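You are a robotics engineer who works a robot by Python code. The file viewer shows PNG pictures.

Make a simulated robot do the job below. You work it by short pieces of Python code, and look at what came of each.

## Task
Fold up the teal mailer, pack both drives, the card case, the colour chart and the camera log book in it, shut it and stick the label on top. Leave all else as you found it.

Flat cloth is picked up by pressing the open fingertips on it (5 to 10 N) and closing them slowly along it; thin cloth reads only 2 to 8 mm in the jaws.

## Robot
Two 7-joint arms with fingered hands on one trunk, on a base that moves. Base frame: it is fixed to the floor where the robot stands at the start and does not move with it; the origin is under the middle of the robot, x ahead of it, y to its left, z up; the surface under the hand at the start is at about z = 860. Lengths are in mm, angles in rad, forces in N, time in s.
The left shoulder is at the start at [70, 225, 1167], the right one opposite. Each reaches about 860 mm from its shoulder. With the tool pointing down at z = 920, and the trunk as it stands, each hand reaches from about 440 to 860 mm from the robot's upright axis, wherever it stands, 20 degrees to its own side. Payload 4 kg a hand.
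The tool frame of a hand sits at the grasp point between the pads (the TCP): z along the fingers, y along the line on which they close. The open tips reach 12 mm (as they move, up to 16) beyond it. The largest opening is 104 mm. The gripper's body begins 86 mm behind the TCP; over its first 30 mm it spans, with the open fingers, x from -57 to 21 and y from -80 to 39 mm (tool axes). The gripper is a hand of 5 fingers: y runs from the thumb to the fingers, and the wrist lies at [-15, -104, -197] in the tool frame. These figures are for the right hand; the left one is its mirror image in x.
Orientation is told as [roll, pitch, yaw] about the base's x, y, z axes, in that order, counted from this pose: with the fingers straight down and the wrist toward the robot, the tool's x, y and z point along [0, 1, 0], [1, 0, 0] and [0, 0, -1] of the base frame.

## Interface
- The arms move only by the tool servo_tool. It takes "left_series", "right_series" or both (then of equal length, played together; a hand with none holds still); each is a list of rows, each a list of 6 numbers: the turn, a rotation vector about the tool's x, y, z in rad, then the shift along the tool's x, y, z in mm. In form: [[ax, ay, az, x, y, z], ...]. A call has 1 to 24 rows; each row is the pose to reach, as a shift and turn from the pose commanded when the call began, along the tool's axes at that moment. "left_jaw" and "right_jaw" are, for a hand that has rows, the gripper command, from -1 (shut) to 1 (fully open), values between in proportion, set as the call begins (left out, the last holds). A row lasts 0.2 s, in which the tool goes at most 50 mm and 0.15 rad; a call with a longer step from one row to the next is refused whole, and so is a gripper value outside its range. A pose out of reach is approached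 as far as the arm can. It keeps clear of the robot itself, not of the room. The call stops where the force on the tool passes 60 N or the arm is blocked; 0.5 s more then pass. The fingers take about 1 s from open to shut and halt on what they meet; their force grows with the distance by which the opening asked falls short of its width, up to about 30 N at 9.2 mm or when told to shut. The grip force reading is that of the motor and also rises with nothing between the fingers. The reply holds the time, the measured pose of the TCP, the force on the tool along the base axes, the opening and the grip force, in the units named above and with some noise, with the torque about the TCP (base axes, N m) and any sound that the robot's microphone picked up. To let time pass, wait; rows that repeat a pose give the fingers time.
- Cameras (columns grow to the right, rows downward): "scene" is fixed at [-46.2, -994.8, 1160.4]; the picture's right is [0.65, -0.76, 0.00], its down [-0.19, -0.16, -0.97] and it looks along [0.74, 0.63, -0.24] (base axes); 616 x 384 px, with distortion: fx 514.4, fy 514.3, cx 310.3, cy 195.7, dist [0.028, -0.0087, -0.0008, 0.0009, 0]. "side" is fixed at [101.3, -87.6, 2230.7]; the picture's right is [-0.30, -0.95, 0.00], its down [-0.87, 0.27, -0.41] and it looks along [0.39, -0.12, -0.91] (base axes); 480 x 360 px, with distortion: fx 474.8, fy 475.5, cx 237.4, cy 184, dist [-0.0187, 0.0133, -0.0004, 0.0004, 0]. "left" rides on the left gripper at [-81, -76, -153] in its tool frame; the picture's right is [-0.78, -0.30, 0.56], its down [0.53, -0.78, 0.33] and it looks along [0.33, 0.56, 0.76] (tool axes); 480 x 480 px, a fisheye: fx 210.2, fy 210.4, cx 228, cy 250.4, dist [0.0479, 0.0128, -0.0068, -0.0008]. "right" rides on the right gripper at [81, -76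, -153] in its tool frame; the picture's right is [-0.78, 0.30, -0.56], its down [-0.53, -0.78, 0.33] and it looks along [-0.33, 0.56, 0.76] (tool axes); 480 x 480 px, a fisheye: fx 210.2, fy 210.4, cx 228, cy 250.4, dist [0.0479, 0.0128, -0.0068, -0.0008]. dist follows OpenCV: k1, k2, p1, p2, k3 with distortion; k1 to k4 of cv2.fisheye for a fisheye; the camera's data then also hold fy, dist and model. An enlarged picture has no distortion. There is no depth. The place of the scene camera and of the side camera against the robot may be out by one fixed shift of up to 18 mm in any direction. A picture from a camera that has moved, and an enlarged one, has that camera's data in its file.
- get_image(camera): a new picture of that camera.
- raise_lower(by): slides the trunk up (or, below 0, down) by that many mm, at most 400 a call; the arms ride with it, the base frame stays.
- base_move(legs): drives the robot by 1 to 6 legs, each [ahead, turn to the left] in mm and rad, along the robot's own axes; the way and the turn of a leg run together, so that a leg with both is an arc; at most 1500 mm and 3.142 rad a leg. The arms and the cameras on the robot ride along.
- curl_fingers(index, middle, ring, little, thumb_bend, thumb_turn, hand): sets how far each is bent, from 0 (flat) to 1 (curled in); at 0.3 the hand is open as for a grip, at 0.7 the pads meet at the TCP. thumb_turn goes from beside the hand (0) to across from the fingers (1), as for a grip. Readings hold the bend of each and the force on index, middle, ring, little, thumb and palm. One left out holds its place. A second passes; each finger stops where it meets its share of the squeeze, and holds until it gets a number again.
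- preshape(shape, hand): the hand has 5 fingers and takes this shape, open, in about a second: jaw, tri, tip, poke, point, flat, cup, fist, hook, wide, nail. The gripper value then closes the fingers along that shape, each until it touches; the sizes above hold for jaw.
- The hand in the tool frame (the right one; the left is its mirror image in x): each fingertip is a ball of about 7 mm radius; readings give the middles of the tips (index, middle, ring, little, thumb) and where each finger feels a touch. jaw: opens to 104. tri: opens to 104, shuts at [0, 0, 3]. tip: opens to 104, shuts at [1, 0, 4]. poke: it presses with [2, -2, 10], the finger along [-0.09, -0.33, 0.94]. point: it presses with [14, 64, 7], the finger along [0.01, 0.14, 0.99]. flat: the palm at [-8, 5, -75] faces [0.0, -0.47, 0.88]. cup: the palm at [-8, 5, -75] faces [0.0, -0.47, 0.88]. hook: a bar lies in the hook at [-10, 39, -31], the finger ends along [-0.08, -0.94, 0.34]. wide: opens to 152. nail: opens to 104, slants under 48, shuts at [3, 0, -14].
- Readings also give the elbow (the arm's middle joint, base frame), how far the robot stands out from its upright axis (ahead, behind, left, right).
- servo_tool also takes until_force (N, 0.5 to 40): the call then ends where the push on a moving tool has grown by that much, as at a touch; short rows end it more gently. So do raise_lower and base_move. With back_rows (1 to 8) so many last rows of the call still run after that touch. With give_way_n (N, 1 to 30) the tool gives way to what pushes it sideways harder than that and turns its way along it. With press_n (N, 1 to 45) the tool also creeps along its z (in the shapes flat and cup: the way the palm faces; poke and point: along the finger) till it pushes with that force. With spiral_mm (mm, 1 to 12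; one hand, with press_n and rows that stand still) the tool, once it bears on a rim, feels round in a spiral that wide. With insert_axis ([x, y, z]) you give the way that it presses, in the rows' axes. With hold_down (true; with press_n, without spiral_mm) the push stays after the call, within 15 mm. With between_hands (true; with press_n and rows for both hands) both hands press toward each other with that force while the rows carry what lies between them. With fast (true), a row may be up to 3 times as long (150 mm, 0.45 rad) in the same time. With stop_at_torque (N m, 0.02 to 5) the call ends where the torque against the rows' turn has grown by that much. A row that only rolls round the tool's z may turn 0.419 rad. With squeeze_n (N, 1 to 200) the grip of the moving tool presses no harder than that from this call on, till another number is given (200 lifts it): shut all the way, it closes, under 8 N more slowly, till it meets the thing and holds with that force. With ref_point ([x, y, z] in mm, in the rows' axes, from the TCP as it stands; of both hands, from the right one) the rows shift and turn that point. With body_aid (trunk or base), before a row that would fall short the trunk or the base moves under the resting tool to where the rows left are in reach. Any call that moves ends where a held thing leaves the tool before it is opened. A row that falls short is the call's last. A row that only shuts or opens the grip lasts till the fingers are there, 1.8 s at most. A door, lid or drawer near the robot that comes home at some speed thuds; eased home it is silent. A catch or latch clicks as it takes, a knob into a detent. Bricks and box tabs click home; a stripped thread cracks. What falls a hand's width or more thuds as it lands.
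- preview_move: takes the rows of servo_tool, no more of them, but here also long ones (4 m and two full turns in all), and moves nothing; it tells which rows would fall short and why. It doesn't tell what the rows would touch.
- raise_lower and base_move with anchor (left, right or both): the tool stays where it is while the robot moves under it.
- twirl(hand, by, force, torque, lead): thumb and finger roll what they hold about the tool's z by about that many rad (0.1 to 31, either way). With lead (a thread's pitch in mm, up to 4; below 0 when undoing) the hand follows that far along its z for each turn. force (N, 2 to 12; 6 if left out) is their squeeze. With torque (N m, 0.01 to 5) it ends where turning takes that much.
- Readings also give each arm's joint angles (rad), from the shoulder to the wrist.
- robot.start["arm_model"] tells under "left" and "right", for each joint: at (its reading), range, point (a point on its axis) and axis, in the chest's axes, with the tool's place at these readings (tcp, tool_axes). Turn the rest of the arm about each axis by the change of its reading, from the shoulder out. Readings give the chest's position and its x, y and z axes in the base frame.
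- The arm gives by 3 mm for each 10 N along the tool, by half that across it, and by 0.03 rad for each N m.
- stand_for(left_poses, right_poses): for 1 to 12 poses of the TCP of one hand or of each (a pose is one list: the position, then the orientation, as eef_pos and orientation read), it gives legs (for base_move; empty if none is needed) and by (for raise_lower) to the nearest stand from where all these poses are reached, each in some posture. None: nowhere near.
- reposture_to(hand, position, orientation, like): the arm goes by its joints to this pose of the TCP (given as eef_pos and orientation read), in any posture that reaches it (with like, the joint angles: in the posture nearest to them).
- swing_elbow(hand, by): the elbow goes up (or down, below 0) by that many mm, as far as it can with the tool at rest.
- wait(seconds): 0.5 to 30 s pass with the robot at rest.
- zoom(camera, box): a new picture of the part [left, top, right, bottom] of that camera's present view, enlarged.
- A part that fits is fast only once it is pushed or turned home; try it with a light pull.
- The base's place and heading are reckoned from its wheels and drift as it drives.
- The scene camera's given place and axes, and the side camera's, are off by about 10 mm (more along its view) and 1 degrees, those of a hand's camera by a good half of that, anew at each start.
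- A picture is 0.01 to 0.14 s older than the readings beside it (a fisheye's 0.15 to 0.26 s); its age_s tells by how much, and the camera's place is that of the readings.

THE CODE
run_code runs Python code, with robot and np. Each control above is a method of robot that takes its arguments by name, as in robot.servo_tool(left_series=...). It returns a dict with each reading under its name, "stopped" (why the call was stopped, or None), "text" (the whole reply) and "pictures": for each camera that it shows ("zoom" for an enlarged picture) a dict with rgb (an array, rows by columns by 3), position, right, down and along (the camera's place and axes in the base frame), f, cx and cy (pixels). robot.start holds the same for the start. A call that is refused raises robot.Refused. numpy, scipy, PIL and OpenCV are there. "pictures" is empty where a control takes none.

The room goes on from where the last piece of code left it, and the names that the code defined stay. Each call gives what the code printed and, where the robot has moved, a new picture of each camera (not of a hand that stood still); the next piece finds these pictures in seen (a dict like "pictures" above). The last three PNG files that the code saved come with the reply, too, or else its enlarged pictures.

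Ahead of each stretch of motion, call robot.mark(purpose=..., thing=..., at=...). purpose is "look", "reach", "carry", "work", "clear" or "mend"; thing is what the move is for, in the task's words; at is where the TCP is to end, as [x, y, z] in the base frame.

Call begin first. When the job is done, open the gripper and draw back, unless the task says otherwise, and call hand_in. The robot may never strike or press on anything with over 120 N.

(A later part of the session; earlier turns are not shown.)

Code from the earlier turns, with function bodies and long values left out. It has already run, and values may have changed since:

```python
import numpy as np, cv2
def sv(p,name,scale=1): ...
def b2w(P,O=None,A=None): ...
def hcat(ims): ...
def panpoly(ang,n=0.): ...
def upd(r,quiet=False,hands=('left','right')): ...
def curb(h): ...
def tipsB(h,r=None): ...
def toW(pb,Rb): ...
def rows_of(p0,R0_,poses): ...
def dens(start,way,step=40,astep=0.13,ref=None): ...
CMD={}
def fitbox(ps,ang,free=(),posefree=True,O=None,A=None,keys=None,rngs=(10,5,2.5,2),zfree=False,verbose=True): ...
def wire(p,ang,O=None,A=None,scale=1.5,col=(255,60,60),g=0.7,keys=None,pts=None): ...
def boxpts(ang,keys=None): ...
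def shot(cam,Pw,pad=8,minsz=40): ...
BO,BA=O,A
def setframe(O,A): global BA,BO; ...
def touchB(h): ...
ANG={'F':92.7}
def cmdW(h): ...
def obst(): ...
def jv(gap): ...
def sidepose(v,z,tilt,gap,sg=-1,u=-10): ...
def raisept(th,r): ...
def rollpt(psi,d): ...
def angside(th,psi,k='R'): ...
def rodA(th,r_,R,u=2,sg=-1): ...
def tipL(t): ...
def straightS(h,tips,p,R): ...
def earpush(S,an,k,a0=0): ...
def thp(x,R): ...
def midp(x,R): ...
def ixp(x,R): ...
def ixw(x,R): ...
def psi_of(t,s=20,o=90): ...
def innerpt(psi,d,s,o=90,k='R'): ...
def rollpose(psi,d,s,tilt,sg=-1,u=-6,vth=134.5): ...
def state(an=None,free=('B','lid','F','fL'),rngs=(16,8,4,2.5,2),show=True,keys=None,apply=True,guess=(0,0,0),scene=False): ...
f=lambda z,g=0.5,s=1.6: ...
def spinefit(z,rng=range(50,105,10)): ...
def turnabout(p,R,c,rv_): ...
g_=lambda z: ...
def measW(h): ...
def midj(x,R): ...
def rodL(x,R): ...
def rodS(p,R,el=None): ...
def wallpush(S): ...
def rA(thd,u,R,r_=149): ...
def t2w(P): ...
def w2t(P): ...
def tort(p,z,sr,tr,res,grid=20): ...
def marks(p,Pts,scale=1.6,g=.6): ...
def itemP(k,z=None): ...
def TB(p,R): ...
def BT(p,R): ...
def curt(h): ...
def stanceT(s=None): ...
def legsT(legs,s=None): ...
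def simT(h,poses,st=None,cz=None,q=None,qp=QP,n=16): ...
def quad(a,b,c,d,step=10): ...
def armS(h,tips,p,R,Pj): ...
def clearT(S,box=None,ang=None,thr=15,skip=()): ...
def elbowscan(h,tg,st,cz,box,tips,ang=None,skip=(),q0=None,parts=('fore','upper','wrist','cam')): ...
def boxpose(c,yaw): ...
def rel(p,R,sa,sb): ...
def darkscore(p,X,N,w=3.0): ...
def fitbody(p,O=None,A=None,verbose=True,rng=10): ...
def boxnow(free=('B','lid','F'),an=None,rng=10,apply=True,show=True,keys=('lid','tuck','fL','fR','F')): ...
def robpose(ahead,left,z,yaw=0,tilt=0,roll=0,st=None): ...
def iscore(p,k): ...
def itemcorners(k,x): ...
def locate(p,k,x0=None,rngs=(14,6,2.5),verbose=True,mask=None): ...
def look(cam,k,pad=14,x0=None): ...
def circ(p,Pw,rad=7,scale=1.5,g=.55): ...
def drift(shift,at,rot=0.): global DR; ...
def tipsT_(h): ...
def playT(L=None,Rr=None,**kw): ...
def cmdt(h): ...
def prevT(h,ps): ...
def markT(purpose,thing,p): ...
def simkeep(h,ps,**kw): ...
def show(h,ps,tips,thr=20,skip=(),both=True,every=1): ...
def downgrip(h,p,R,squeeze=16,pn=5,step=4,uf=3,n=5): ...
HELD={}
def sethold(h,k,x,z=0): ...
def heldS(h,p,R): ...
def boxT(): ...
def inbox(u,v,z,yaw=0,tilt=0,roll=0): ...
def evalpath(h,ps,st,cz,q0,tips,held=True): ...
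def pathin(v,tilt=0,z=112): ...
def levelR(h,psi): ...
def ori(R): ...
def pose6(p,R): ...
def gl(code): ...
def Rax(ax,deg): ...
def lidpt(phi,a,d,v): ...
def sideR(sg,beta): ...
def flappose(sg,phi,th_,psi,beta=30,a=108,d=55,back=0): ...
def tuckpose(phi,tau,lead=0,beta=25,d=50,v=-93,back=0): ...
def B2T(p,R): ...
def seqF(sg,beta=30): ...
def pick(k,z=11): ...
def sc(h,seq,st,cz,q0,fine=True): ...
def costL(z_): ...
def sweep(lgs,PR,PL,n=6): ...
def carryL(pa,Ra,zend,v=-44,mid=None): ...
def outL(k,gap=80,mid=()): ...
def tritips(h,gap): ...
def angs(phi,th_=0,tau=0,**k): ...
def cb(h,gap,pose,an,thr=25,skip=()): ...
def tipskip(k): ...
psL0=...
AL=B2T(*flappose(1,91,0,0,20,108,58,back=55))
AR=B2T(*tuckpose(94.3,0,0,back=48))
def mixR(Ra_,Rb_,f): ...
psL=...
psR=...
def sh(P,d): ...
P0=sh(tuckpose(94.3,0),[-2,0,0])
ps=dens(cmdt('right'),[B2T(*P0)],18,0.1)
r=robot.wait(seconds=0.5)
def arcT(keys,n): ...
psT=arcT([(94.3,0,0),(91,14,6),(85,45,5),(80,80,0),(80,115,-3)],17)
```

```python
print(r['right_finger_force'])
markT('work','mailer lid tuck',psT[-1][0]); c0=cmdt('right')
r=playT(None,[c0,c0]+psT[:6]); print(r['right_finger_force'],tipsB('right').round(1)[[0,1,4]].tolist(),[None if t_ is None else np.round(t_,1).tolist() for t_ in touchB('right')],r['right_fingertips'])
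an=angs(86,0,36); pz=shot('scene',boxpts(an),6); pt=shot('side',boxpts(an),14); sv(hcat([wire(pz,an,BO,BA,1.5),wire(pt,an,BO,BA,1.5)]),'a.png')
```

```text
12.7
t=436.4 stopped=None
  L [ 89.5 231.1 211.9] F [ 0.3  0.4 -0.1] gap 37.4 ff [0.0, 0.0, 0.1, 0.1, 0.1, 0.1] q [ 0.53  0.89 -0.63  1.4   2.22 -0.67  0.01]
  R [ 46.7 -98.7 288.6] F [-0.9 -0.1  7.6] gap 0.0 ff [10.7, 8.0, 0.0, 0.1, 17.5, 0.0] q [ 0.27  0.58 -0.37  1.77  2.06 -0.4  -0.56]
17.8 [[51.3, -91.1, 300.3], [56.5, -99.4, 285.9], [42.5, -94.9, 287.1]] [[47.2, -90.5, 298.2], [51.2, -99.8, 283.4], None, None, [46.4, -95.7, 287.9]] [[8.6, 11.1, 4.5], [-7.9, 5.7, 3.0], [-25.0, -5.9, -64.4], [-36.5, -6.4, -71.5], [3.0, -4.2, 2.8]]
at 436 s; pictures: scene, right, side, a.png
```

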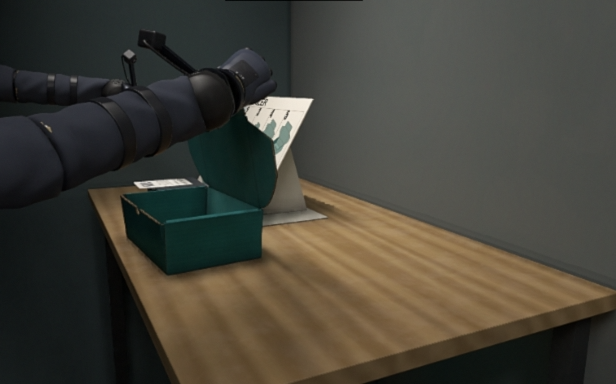

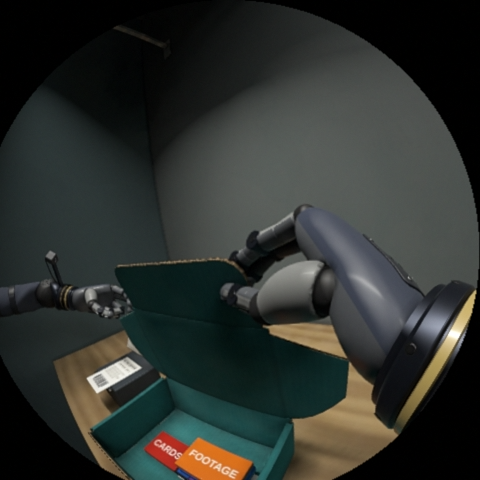

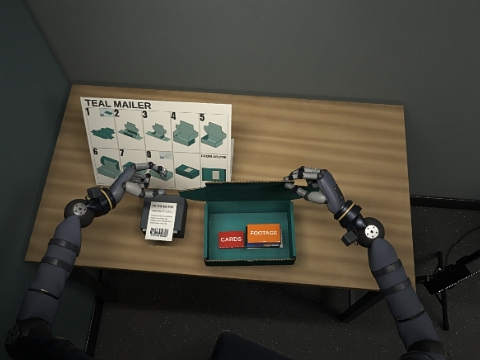

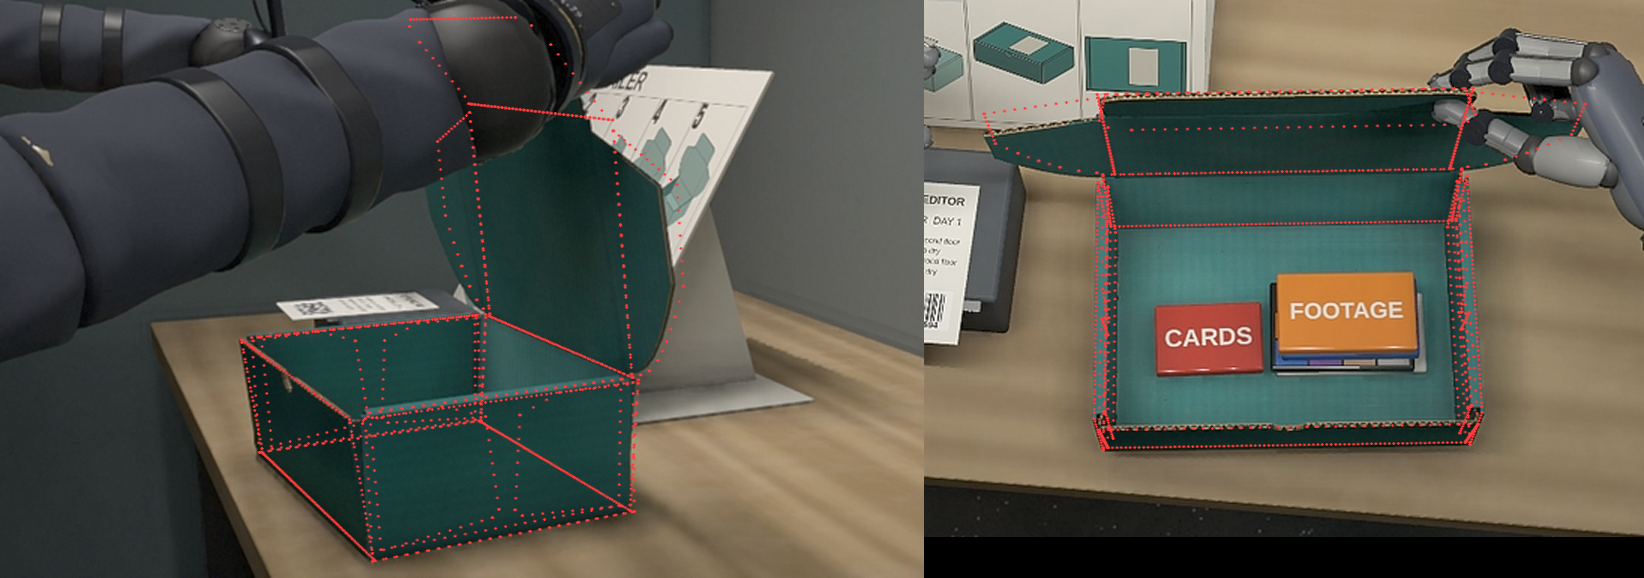

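```python
a1,_,_=fitbox([pz,pt],angs(81,0,18),O=BO,A=BA,posefree=False,free=('lid','tuck'),keys=['lid','tuck','fL','fR'],rngs=(12,6,3,2))
r=playT(None,psT[6:12]); print(r['right_finger_force'],tipsB('right').round(1)[[0,1,4]].tolist(),[None if t_ is None else np.round(t_,1).tolist() for t_ in touchB('right')],r['right_fingertips'])
an=angs(80,0,76); pz=shot('scene',boxpts(an),6); pt=shot('side',boxpts(an),14); sv(hcat([wire(pz,an,BO,BA,1.5),wire(pt,an,BO,BA,1.5)]),'a.png')
```

```text
fit: shift(box) [0. 0. 0.] turn 0.00 {'lid': (14.1, 1), 'tuck': (6.6, 34)} n 120 med 0.81
t=438.1 stopped=None
  L [ 90.  231.4 211.6] F [-0.4 -0.1  0.3] gap 37.4 ff [0.0, 0.0, 0.0, 0.0, 0.0, 0.0] q [ 0.52  0.89 -0.63  1.39  2.22 -0.67  0.01]
  R [  7.1 -96.9 248.2] F [-1.5  2.3  6. ] gap 0.0 ff [10.4, 11.8, 0.0, 0.1, 15.9, 0.1] q [ 0.16  0.12  0.04  1.42  2.34 -1.22 -1.72]
18.2 [[2.9, -90.7, 257.1], [21.7, -99.0, 252.9], [8.9, -95.6, 242.5]] [[3.0, -90.8, 253.0], [21.9, -99.5, 248.9], None, None, [8.7, -94.6, 248.6]] [[7.1, 8.5, 3.5], [-13.7, 5.9, 4.2], [-25.0, -5.9, -64.4], [-36.5, -6.4, -71.5], [-1.5, -5.5, 2.0]]
at 438 s; pictures: scene, right, side, a.png
```

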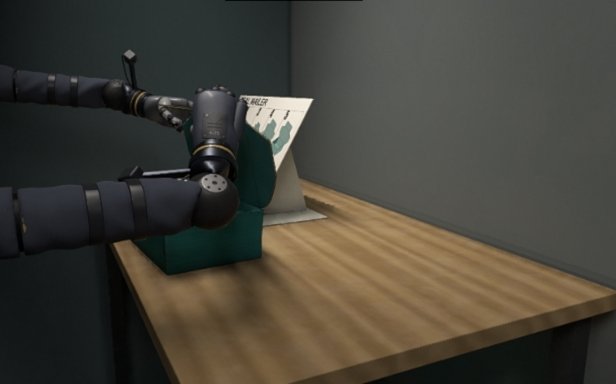

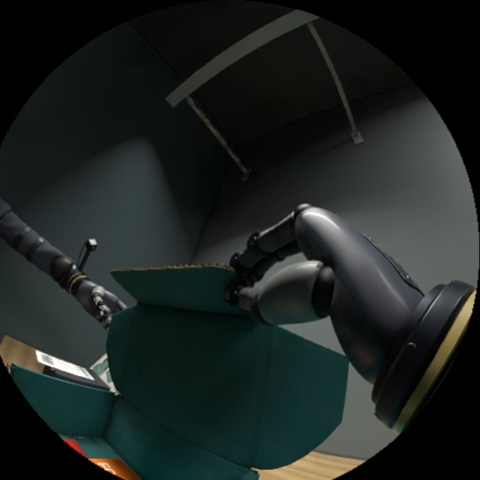

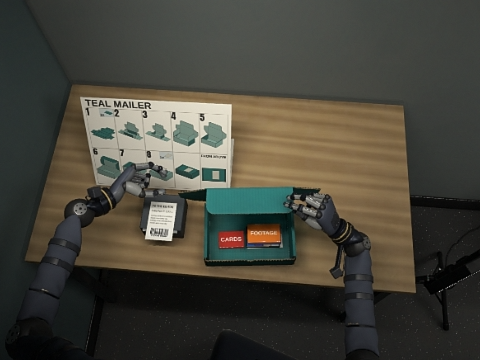

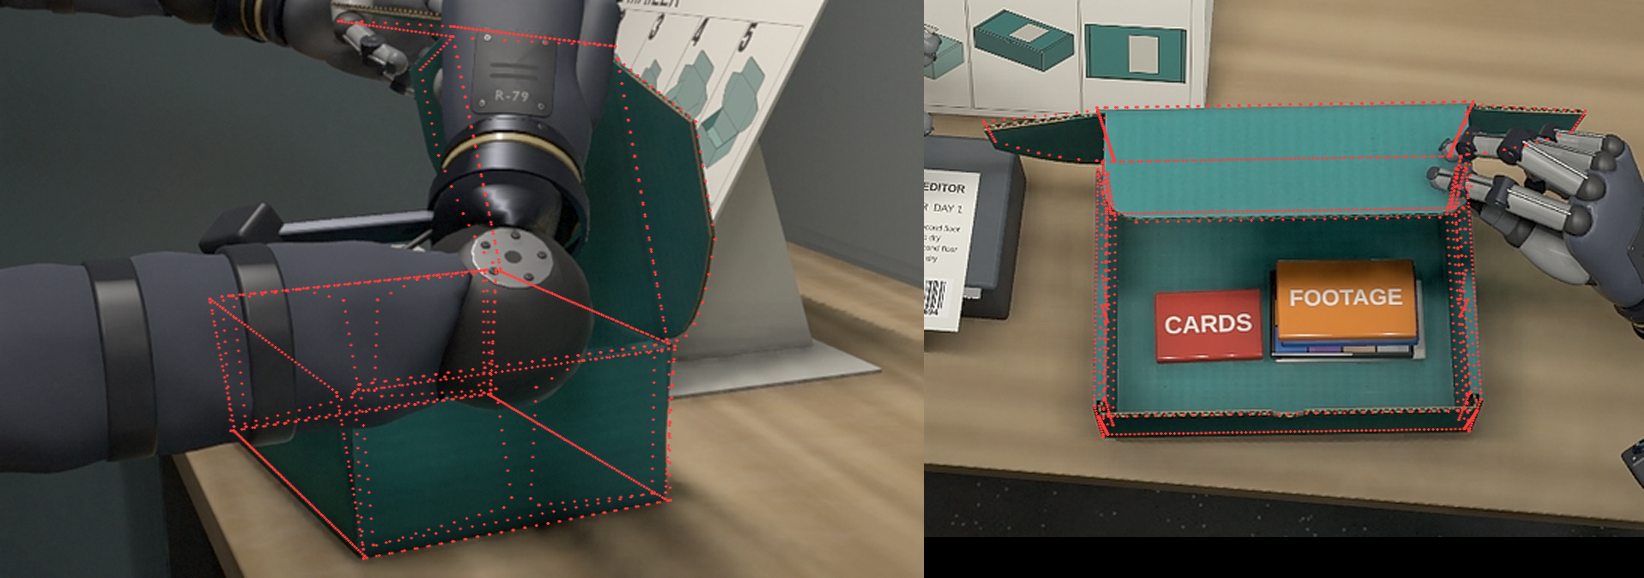

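```python
psT2=arcT([(80.4,77,0),(81,121,-4)],6); pv=prevT('right',psT2); print(pv)
sm=simkeep('right',psT2); print([(round(s[1]),s[2][3].round().tolist()) for s in sm[-1:]],sm[-1][0].round(1)); S_=armS('right',tritips('right',3),*psT2[-1],sm[-1][2]); print({n:round((s[:,2]-s[:,3]).min()) for n,s in S_.items()}); print(clearT(S_,ang=angs(81,0,121),thr=40,skip=('base','tuck'))[:4])
if pv.startswith('every'):
    r=playT(None,psT2); print(r['right_finger_force'],tipsB('right').round(1)[[0,1,4]].tolist(),[None if t_ is None else np.round(t_,1).tolist() for t_ in touchB('right')],r['right_fingertips'])
    an=angs(81,0,121); pz=shot('scene',boxpts(an),6); pt=shot('side',boxpts(an),14)
    a1,_,_=fitbox([pt],an,O=BO,A=BA,posefree=False,free=('lid','tuck'),keys=['lid','tuck','fL','fR'],rngs=(8,4,2))
    sv(hcat([wire(pz,a1,BO,BA,1.5),wire(pt,a1,BO,BA,1.5)]),'a.png')
```

```text
every row is in reach
right fingertips at the last pose, as now bent (base frame): [[501.0, -308.0, 1071.0], [515.0, -321.0, 1080.0], [488.0, -383.0, 1060.0], [492.0, -395.0, 1064.0], [512.0, -316.0, 1064.0]]
[(4, [-100.0, 212.0, 222.0])] [ 0.6  0.1  0.   0.6  2.3 -2.  -2.6]
{'index': 197, 'index_tip': 205, 'middle': 209, 'middle_tip': 214, 'ring': 204, 'ring_tip': 195, 'little': 209, 'little_tip': 199, 'thumb': 144, 'thumb_tip': 191, 'palm': 129, 'wrist': 46, 'cam': 33, 'fore': 46, 'upper': 167}
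[(31, 'little', 'fR'), (31, 'little_tip', 'fR'), (33, 'middle_tip', 'lid'), (33, 'thumb_tip', 'lid')]
t=439.8 stopped=None
  L [ 89.7 230.5 211.6] F [ 0.2 -0.3  0.4] gap 37.4 ff [0.0, 0.0, 0.0, 0.0, 0.0, 0.0] q [ 0.52  0.89 -0.63  1.39  2.22 -0.67  0.01]
  R [ 22.2 -96.8 208.8] F [-0.6  0.2  5.8] gap 0.3 ff [8.0, 11.6, 0.0, 0.1, 14.8, 0.0] q [ 0.61  0.08  0.04  0.53  2.29 -2.02 -2.57]
17.8 [[14.5, -90.5, 210.7], [27.1, -97.6, 220.9], [28.3, -94.7, 205.1]] [[16.6, -90.5, 207.1], [29.3, -97.3, 217.5], None, None, [25.3, -94.7, 210.2]] [[7.3, 6.1, 3.5], [-10.3, 6.9, 4.1], [-25.0, -5.9, -64.4], [-36.5, -6.4, -71.5], [-1.5, -6.6, 3.0]]
fit: shift(box) [0. 0. 0.] turn 0.00 {'lid': (14.5, 2), 'tuck': (93.7, 3)} n 60 med 1.29
at 440 s; pictures: scene, right, side, a.png
```

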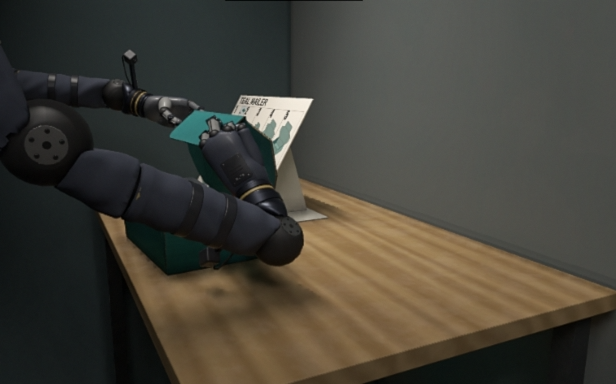

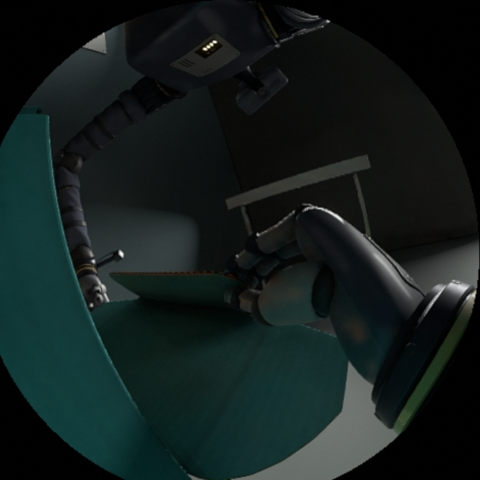

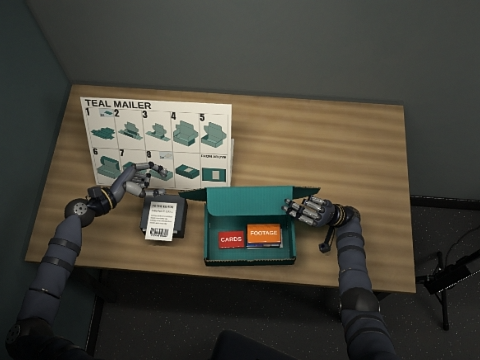

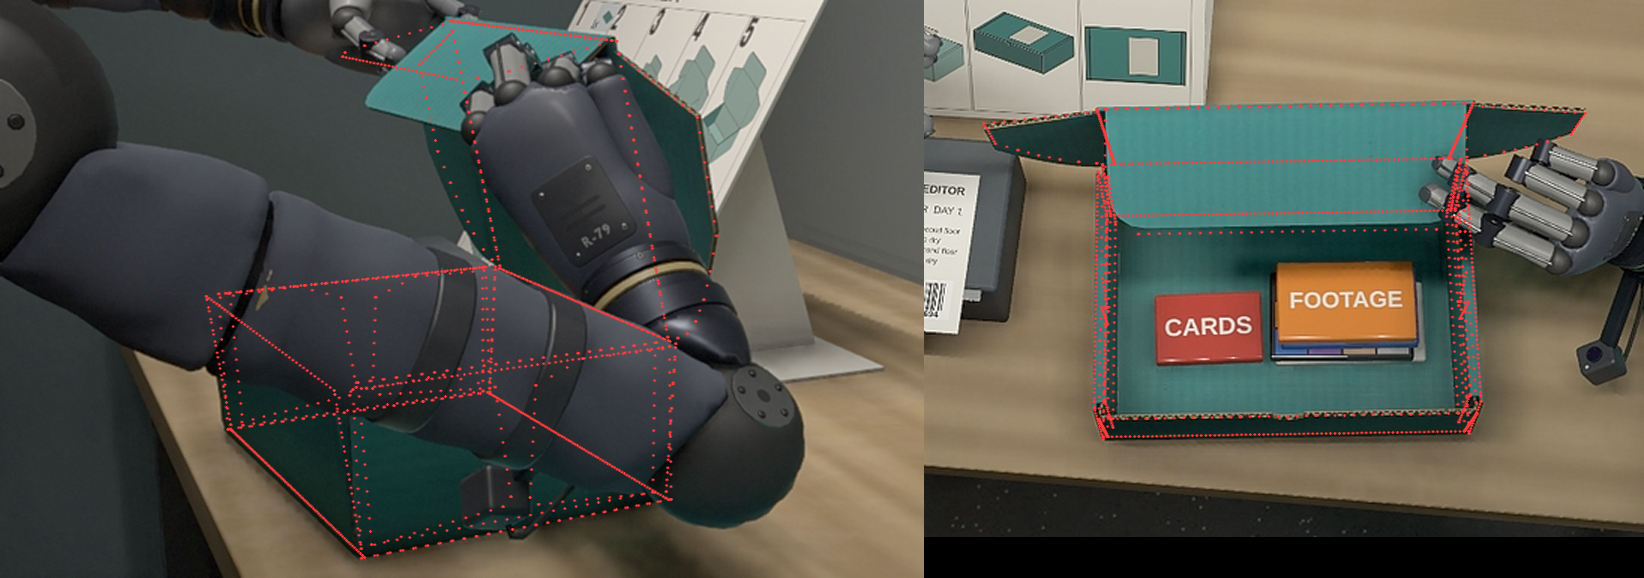

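```python
psb=arcT([(81,121,-4),(89,84,0)],6)
Pend=sh(tuckpose(89,84,0),[-2,0,0]); Pout=sh(tuckpose(89,84,0,back=45),[-2,0,0])
AR=B2T(*flappose(-1,90,0,0,20,106,58,back=55))
o1=B2T(*Pout); mid1=(inbox(45,-200,252)[0],mixR(o1[1],AR[1],.4)); mid2=(inbox(78,-232,225)[0],mixR(o1[1],AR[1],.85))
psw=[psb[-1]]*2+dens(psb[-1],[o1],20,0.12)+dens(o1,[mid1,mid2,AR],40,0.13)
print(len(psw)); an=angs(89,0,84); sm=simkeep('right',psb+psw)
for (p,R),s in list(zip(psb+psw,sm))[7:]: print(p.round(),'e%.0f'%s[1],s[0].round(1),clearT(armS('right',tritips('right',36),p,R,s[2]),ang=an,thr=30,skip=('base',))[:2])
pv=prevT('right',psb+psw); print(pv)
```

```text
18
[165. 392. 248.] e0 [ 0.2  0.1  0.1  1.3  2.3 -1.2 -1.7] [(16, 'index_tip', 'tuck'), (16, 'middle_tip', 'tuck')]
[160. 378. 249.] e0 [ 0.2  0.1  0.1  1.4  2.3 -1.3 -1.7] [(16, 'index_tip', 'tuck'), (16, 'middle_tip', 'tuck')]
[155. 364. 249.] e0 [ 0.2  0.1  0.1  1.4  2.3 -1.3 -1.7] [(19, 'index_tip', 'tuck'), (20, 'middle_tip', 'tuck')]
[150. 350. 250.] e0 [ 0.2  0.2  0.1  1.4  2.3 -1.3 -1.7] [(28, 'index_tip', 'tuck'), (29, 'middle_tip', 'tuck')]
[157. 338. 250.] e0 [ 0.2  0.2  0.1  1.4  2.3 -1.2 -1.5] []
[165. 326. 251.] e0 [ 0.2  0.3  0.1  1.4  2.3 -1.1 -1.4] []
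[173. 314. 251.] e0 [ 0.2  0.3  0.1  1.5  2.3 -1.1 -1.3] []
[180. 302. 252.] e0 [ 0.2  0.4  0.1  1.5  2.3 -1.  -1.1] []
[188. 290. 252.] e0 [ 0.2  0.4  0.   1.5  2.3 -0.9 -1. ] []
[194. 286. 248.] e0 [ 0.2  0.5 -0.   1.5  2.3 -0.9 -0.9] []
[200. 281. 243.] e0 [ 0.2  0.5 -0.1  1.5  2.2 -0.8 -0.7] []
[206. 276. 238.] e0 [ 0.2  0.6 -0.1  1.5  2.2 -0.8 -0.6] []
[212. 271. 234.] e0 [ 0.3  0.7 -0.2  1.5  2.2 -0.8 -0.5] []
[218. 266. 230.] e0 [ 0.3  0.7 -0.2  1.4  2.2 -0.8 -0.3] []
[224. 262. 225.] e0 [ 0.4  0.8 -0.3  1.4  2.1 -0.8 -0.2] []
[228. 264. 218.] e0 [ 0.4  0.8 -0.4  1.4  2.1 -0.8 -0.1] []
[233. 267. 211.] e0 [ 0.5  0.8 -0.5  1.3  2.1 -0.8  0. ] []
every row is in reach
right fingertips at the last pose, as now bent (base frame): [[544.0, -456.0, 1076.0], [543.0, -463.0, 1058.0], [513.0, -527.0, 1068.0], [509.0, -536.0, 1059.0], [531.0, -457.0, 1067.0]]
at 440 s; pictures: scene, side
```

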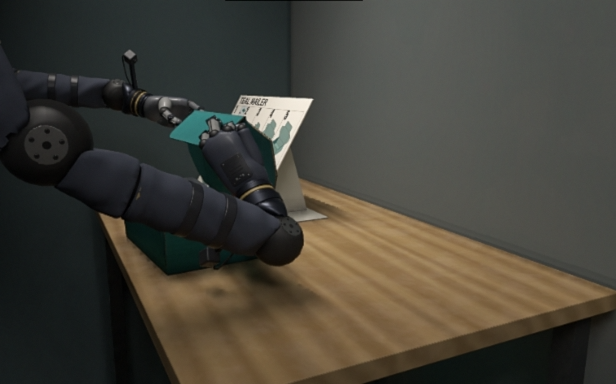

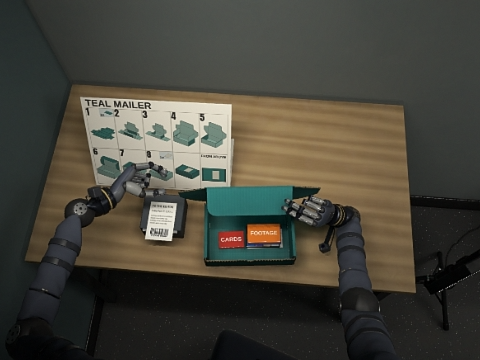

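```python
r=playT(None,psb,quiet=True); print(r['stopped'],curb('right')[0].round(1),r['right_wrist_force'],r['right_finger forces'])
if not r['stopped']:
    markT('clear','mailer lid tuck',o1[0]); r=playT(None,psw[:5],jaw={'right':jv(36)},quiet=True); print(r['stopped'],r['right_finger_gap'],r['right_finger forces'])
    if not r['stopped'] and max(r['right_finger forces'])<0.5:
        markT('reach','mailer lid flaps',B2T(*flappose(-1,90,0,0,20,106,58))[0]); r=playT(None,psw[5:])
    an=angs(89,0,84); pz=shot('scene',boxpts(an),6); pt=shot('side',boxpts(an),14); O_,A_=fitbody(pt,rng=8)
    a1,_,_=fitbox([pz,pt],an,O=O_,A=A_,posefree=False,free=('lid','tuck'),keys=['lid','tuck','fL','fR'],rngs=(12,6,3,2))
    sv(hcat([wire(pz,a1,O_,A_,1.5),wire(pt,a1,O_,A_,1.5)]),'a.png')
```

```text
None [ 31.9 -95.8 249.2] [0.2, 2.0, 0.5] [7.0, 10.3, 0.0, 0.0, 16.4, 0.1]
None 35.7 [0.1, 0.0, 0.0, 0.0, 0.1, 0.0]
t=447.8 stopped=None
  L [ 90.2 230.2 211.5] F [-0.2 -0.3 -0.3] gap 37.4 ff [0.0, 0.0, 0.1, 0.0, 0.0, 0.0] q [ 0.52  0.89 -0.63  1.39  2.22 -0.67  0.01]
  R [  86.2 -227.2  209.5] F [-0.1  0.5 -0.7] gap 35.7 ff [0.0, 0.0, 0.1, 0.1, 0.0, 0.0] q [ 0.51  0.81 -0.54  1.35  2.13 -0.75  0.02]
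body: moved [ 0.3 -0.4] -0.16 deg n [np.int64(39), np.int64(24), np.int64(24)] med 0.28
fit: shift(box) [0. 0. 0.] turn 0.00 {'lid': (3.7, 2), 'tuck': (78.9, 15)} n 99 med 0.76
at 448 s; pictures: scene, right, side, a.png
```

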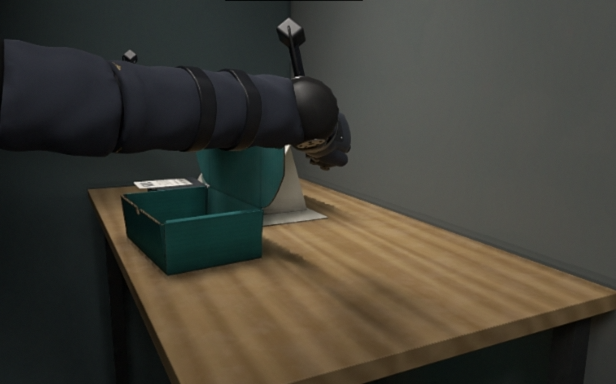

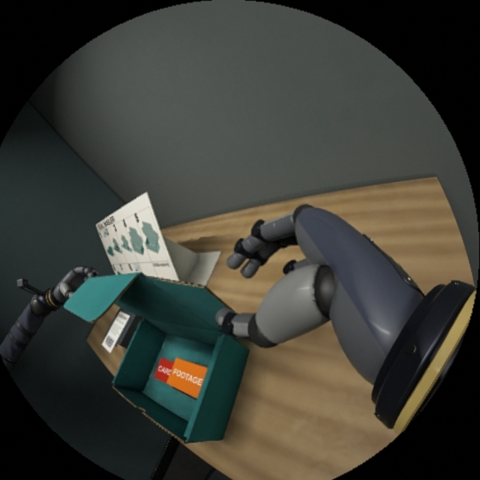

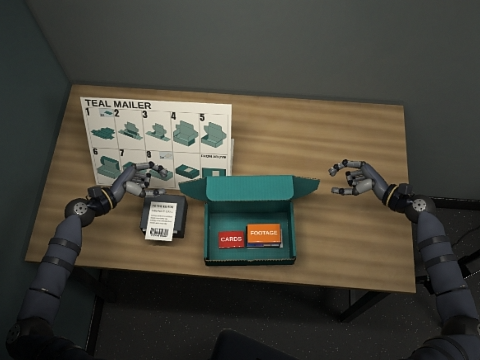

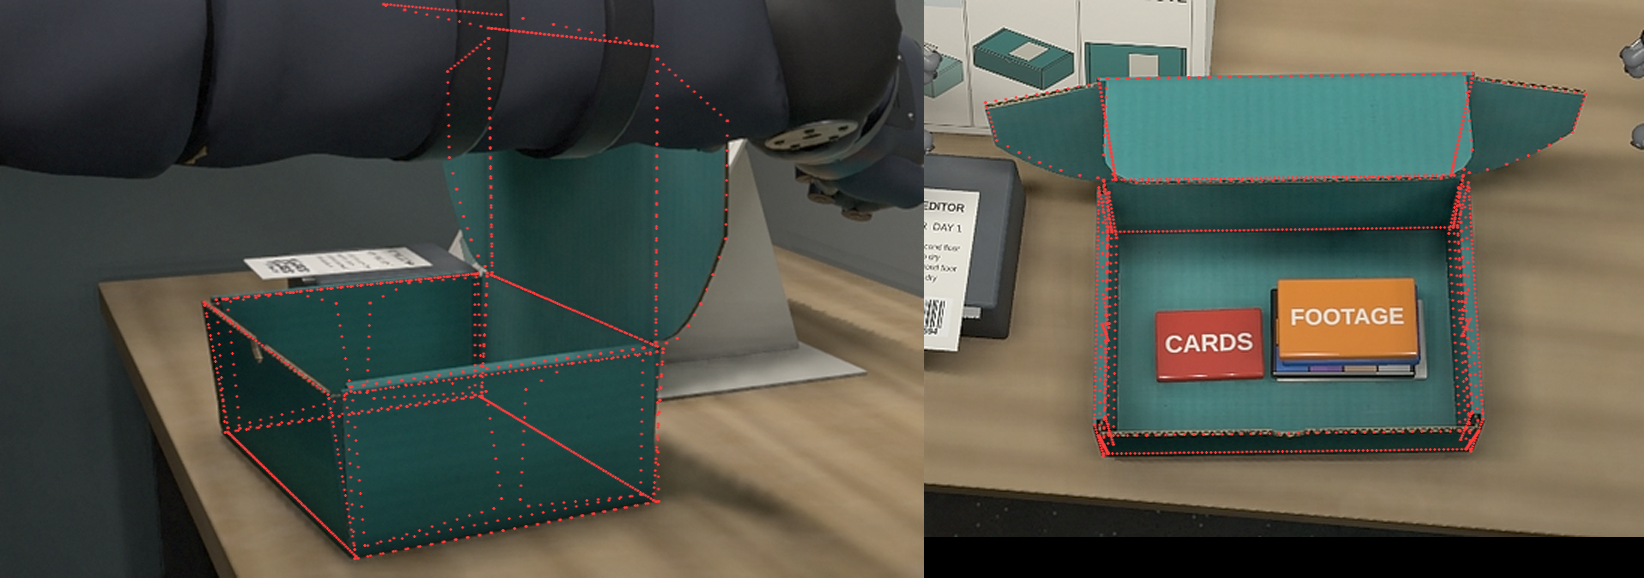

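```python
setframe(O_,A_); ANG.update({k:float(v) for k,v in a1.items()})
Pp=panpoly(ANG); pr=shot('right',b2w(np.vstack([Pp['fR'],Pp['tuck']])),10,120); pl=shot('left',b2w(np.vstack([Pp['fL'],Pp['tuck']])),10,120)
sv(hcat([wire(pr,ANG,BO,BA,1.5),wire(pl,ANG,BO,BA,1.5)]),'a.png')
KF=np.array([(91,0,0,20),(90,10,22,20),(88,28,40,20),(86,55,55,20),(83,93,72,18),(70,93,72,16),(52,92,72,10)],float)
def arcF2(sg,K_,ns):
    out=[]
    for k0,k1,n in zip(K_[:-1],K_[1:],ns):
        for f in np.linspace(0,1,n+1)[1:]: out.append(B2T(*flappose(sg,*(k0+(k1-k0)*f),106,58)))
    return out
ns=[3,3,3,4,3,4]
FL=[B2T(*flappose(1,*KF[0],106,58))]+arcF2(1,KF,ns); FR=[B2T(*flappose(-1,*KF[0],106,58))]+arcF2(-1,KF,ns)
def prev2(L,R_): return robot.preview_move(left_series=rows_of(*cmdW('left'),[toW(*TB(*x)) for x in L]),right_series=rows_of(*cmdW('right'),[toW(*TB(*x)) for x in R_]))['text']
print(prev2(FL,FR))
for h,F_ in (('left',FL),('right',FR)):
    sm=simkeep(h,F_); print(h,max(s[1] for s in sm),sm[-1][0].round(1),sm[-1][2][3].round(),clearT(armS(h,tritips(h,3),*F_[-1],sm[-1][2]),ang=angs(52,92,79),thr=40,skip=('base','fL','fR'))[:4], sorted(sum([[c for c in clearT(armS(h,tritips(h,3),p,R,s[2]),thr=40) if c[2] in ('disp','card')][:1] for (p,R),s in zip(F_,sm)],[]))[:2])
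```

```text
every row is in reach
left fingertips at the last pose, as now bent (base frame): [[537.0, -84.0, 1001.0], [535.0, -83.0, 984.0], [466.0, -76.0, 979.0], [459.0, -72.0, 969.0], [507.0, -125.0, 993.0]]
right fingertips at the last pose, as now bent (base frame): [[463.0, -346.0, 1000.0], [460.0, -346.0, 983.0], [398.0, -317.0, 978.0], [390.0, -315.0, 968.0], [459.0, -295.0, 992.0]]
left 0.03814246187970398 [ 0.7  0.5 -1.7  1.9  2.4  1.9  0.2] [-165.  830.  249.] [(17, 'little_tip', 'tuck'), (17, 'ring_tip', 'tuck'), (19, 'thumb', 'tuck'), (23, 'little', 'tuck')] []
right 0.032293338071278176 [ 0.7  0.5 -1.7  1.9  2.4  1.8  0.2] [-110.   92.  251.] [(15, 'little', 'oR'), (15, 'little', 'sR'), (16, 'little', 'F'), (17, 'little_tip', 'F')] []
at 448 s; pictures: scene, side, a.png
```

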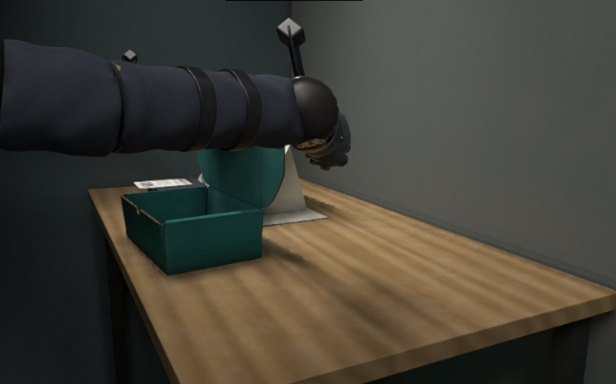

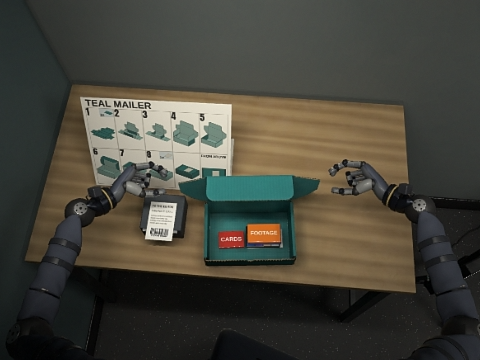

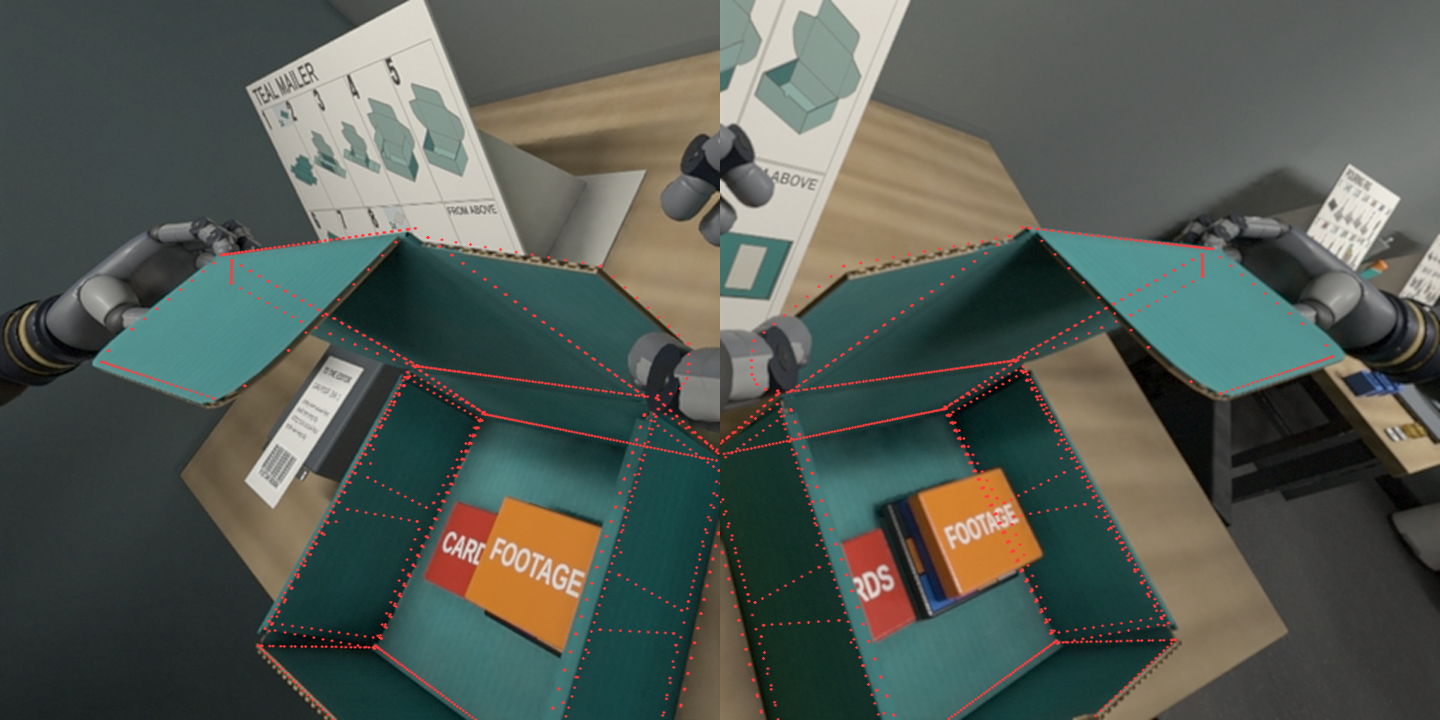

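```python
CMD.clear()
aL=dens(curt('left'),[FL[0]],20,0.1); aR=dens(curt('right'),[FR[0]],20,0.1); print(len(aL),len(aR))
r=playT(aL,aR,quiet=True); print(r['stopped'],curb('left')[0].round(1),curb('right')[0].round(1),r['left_finger forces'],r['right_finger forces'])
if not r['stopped'] and max(r['left_finger forces']+r['right_finger forces'])<1:
    Z=[[0,0,0,0,0,0]]
    r=robot.servo_tool(left_series=Z,right_series=Z,left_jaw=-1,right_jaw=-1,squeeze_n=14); upd(r,quiet=True)
    for h in ('left','right'): print(h,r[h+'_finger_gap'],r[h+'_finger forces'],r[h+'_wrist_force'],tipsB(h).round(1)[[0,1,4]].tolist(),[None if t_ is None else np.round(t_,1).tolist() for t_ in touchB(h)])
    pt=shot('side',boxpts(ANG),30); sv(wire(pt,ANG,BO,BA,2),'a.png')
```

```text
3 3
None [ 89.7 174.3 192.8] [  90.3 -177.1  191.3] [0.0, 0.1, 0.0, 0.1, 0.1, 0.1] [0.1, 0.0, 0.0, 0.1, 0.1, 0.1]
left 1.4 [4.0, 6.6, 0.1, 0.1, 10.5, 0.0] [-0.9, -1.9, -0.2] [[94.5, 168.7, 199.2], [93.4, 173.3, 182.7], [81.3, 172.3, 191.5]] [[89.3, 168.7, 200.2], [88.2, 173.5, 181.8], None, None, [86.2, 171.4, 192.4]]
right 0.1 [5.6, 7.1, 0.0, 0.0, 12.5, 0.1] [0.6, 1.1, 0.3] [[96.6, -170.0, 198.0], [97.0, -175.9, 181.6], [83.7, -174.4, 190.0]] [[92.5, -171.3, 198.7], [91.3, -176.4, 181.3], None, None, [88.4, -173.6, 189.7]]
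at 452 s; pictures: scene, right, left, side, a.png
```

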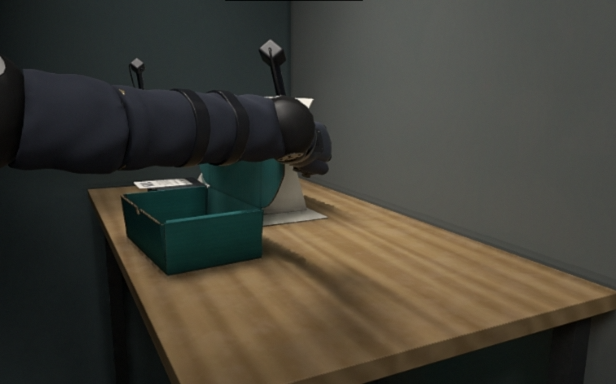

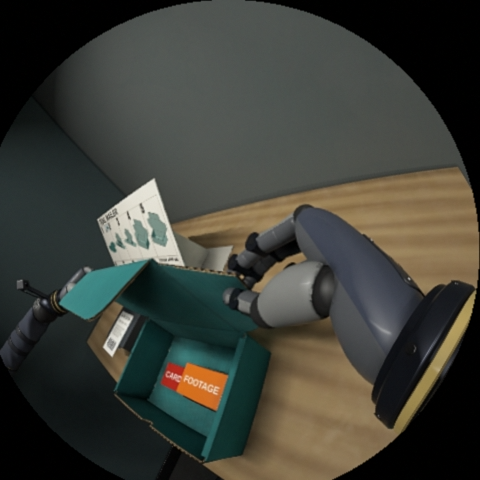

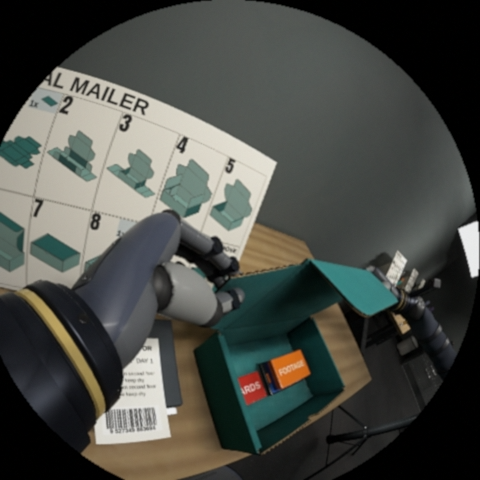

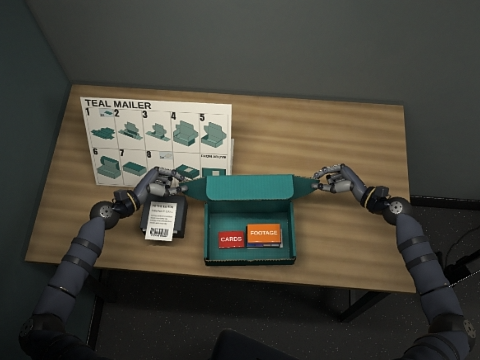

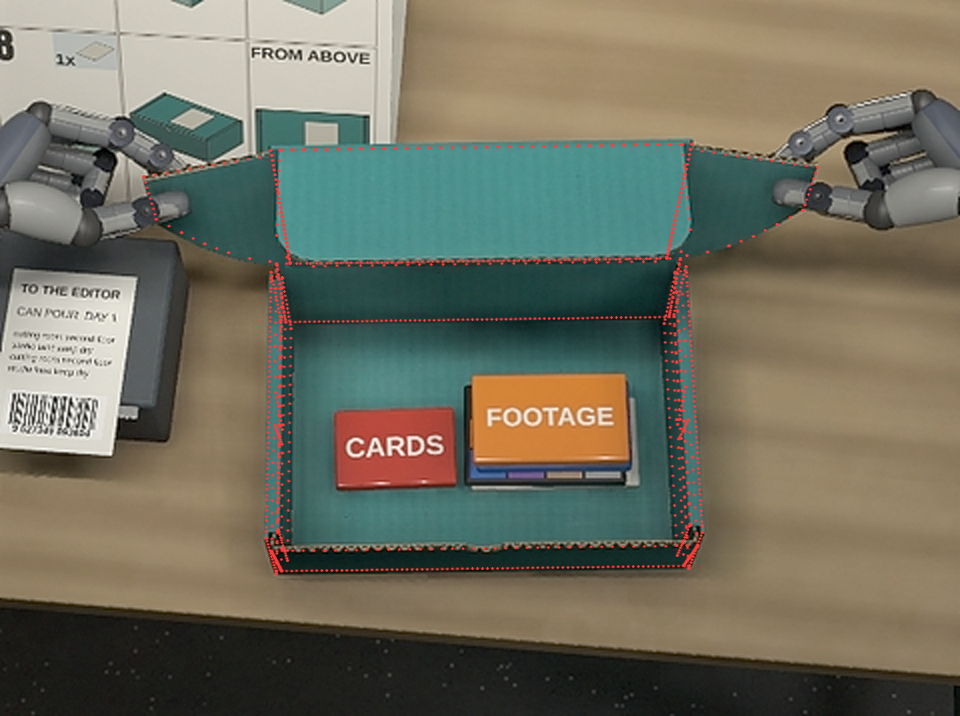

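```python
DD={1:56.5,-1:59.}
def arcF2(sg,K_,ns):
    out=[]
    for k0,k1,n in zip(K_[:-1],K_[1:],ns):
        for f in np.linspace(0,1,n+1)[1:]: out.append(B2T(*flappose(sg,*(k0+(k1-k0)*f),106,DD[sg])))
    return out
FL=arcF2(1,KF,ns); FR=arcF2(-1,KF,ns)
markT('work','mailer lid flaps',FR[-1][0])
r=playT(FL[:9],FR[:9])
def lookbox(an,free=('lid','fL','fR'),scene=True,rng=10):
    pt=shot('side',boxpts(an),30); O_,A_=fitbody(pt,rng=rng); P_=[pt]+([shot('scene',boxpts(an),6)] if scene else [])
    a1=an
    if free: a1,_,_=fitbox(P_,an,O=O_,A=A_,posefree=False,free=free,keys=['lid','tuck','fL','fR'],rngs=(10,5,3,2))
    sv(hcat([wire(p_,a1,O_,A_,1.9 if p_ is pt else 1.4) for p_ in P_]),'a.png'); return a1,O_,A_
a1,O_,A_=lookbox(angs(86,55,80))
for h in ('left','right'): print(h,[None if t_ is None else np.round(t_,1).tolist() for t_ in touchB(h)],r[h+'_fingertips'])
```

```text
t=454.3 stopped=None
  L [ 29.3 151.8 190.7] F [-2.7  4.3  3.2] gap 0.4 ff [5.3, 10.1, 0.1, 0.1, 12.4, 0.0] q [ 0.89  0.84 -1.66  2.08  2.67  1.38  0.  ]
  R [  28.3 -153.9  189.3] F [-0.  -3.2  0.9] gap 0.1 ff [5.6, 9.9, 0.0, 0.0, 13.1, 0.1] q [ 0.78  0.86 -1.51  2.08  2.65  1.29 -0.07]
body: moved [-5.2 -0.4] 0.32 deg n [np.int64(39), np.int64(24), np.int64(24)] med 0.24
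fit: shift(box) [0. 0. 0.] turn 0.00 {'lid': (7.5, 4), 'fL': (53.4, 29), 'fR': (51.0, 33)} n 79 med 1.04
left [[33.9, 149.5, 196.4], [30.5, 150.8, 183.2], None, None, [29.5, 148.3, 191.1]] [[-8.0, 4.4, 2.8], [6.4, 3.8, 3.8], [25.5, -3.9, -65.1], [36.7, -5.4, -70.4], [-0.7, -8.4, 2.2]]
right [[34.1, -151.7, 196.6], [30.7, -155.2, 182.2], None, None, [30.5, -151.6, 190.0]] [[9.1, 6.6, 3.7], [-6.2, 7.0, 5.3], [-25.7, -3.9, -65.4], [-37.3, -6.4, -70.8], [0.9, -6.5, 2.9]]
at 454 s; pictures: scene, right, left, side, a.png
```

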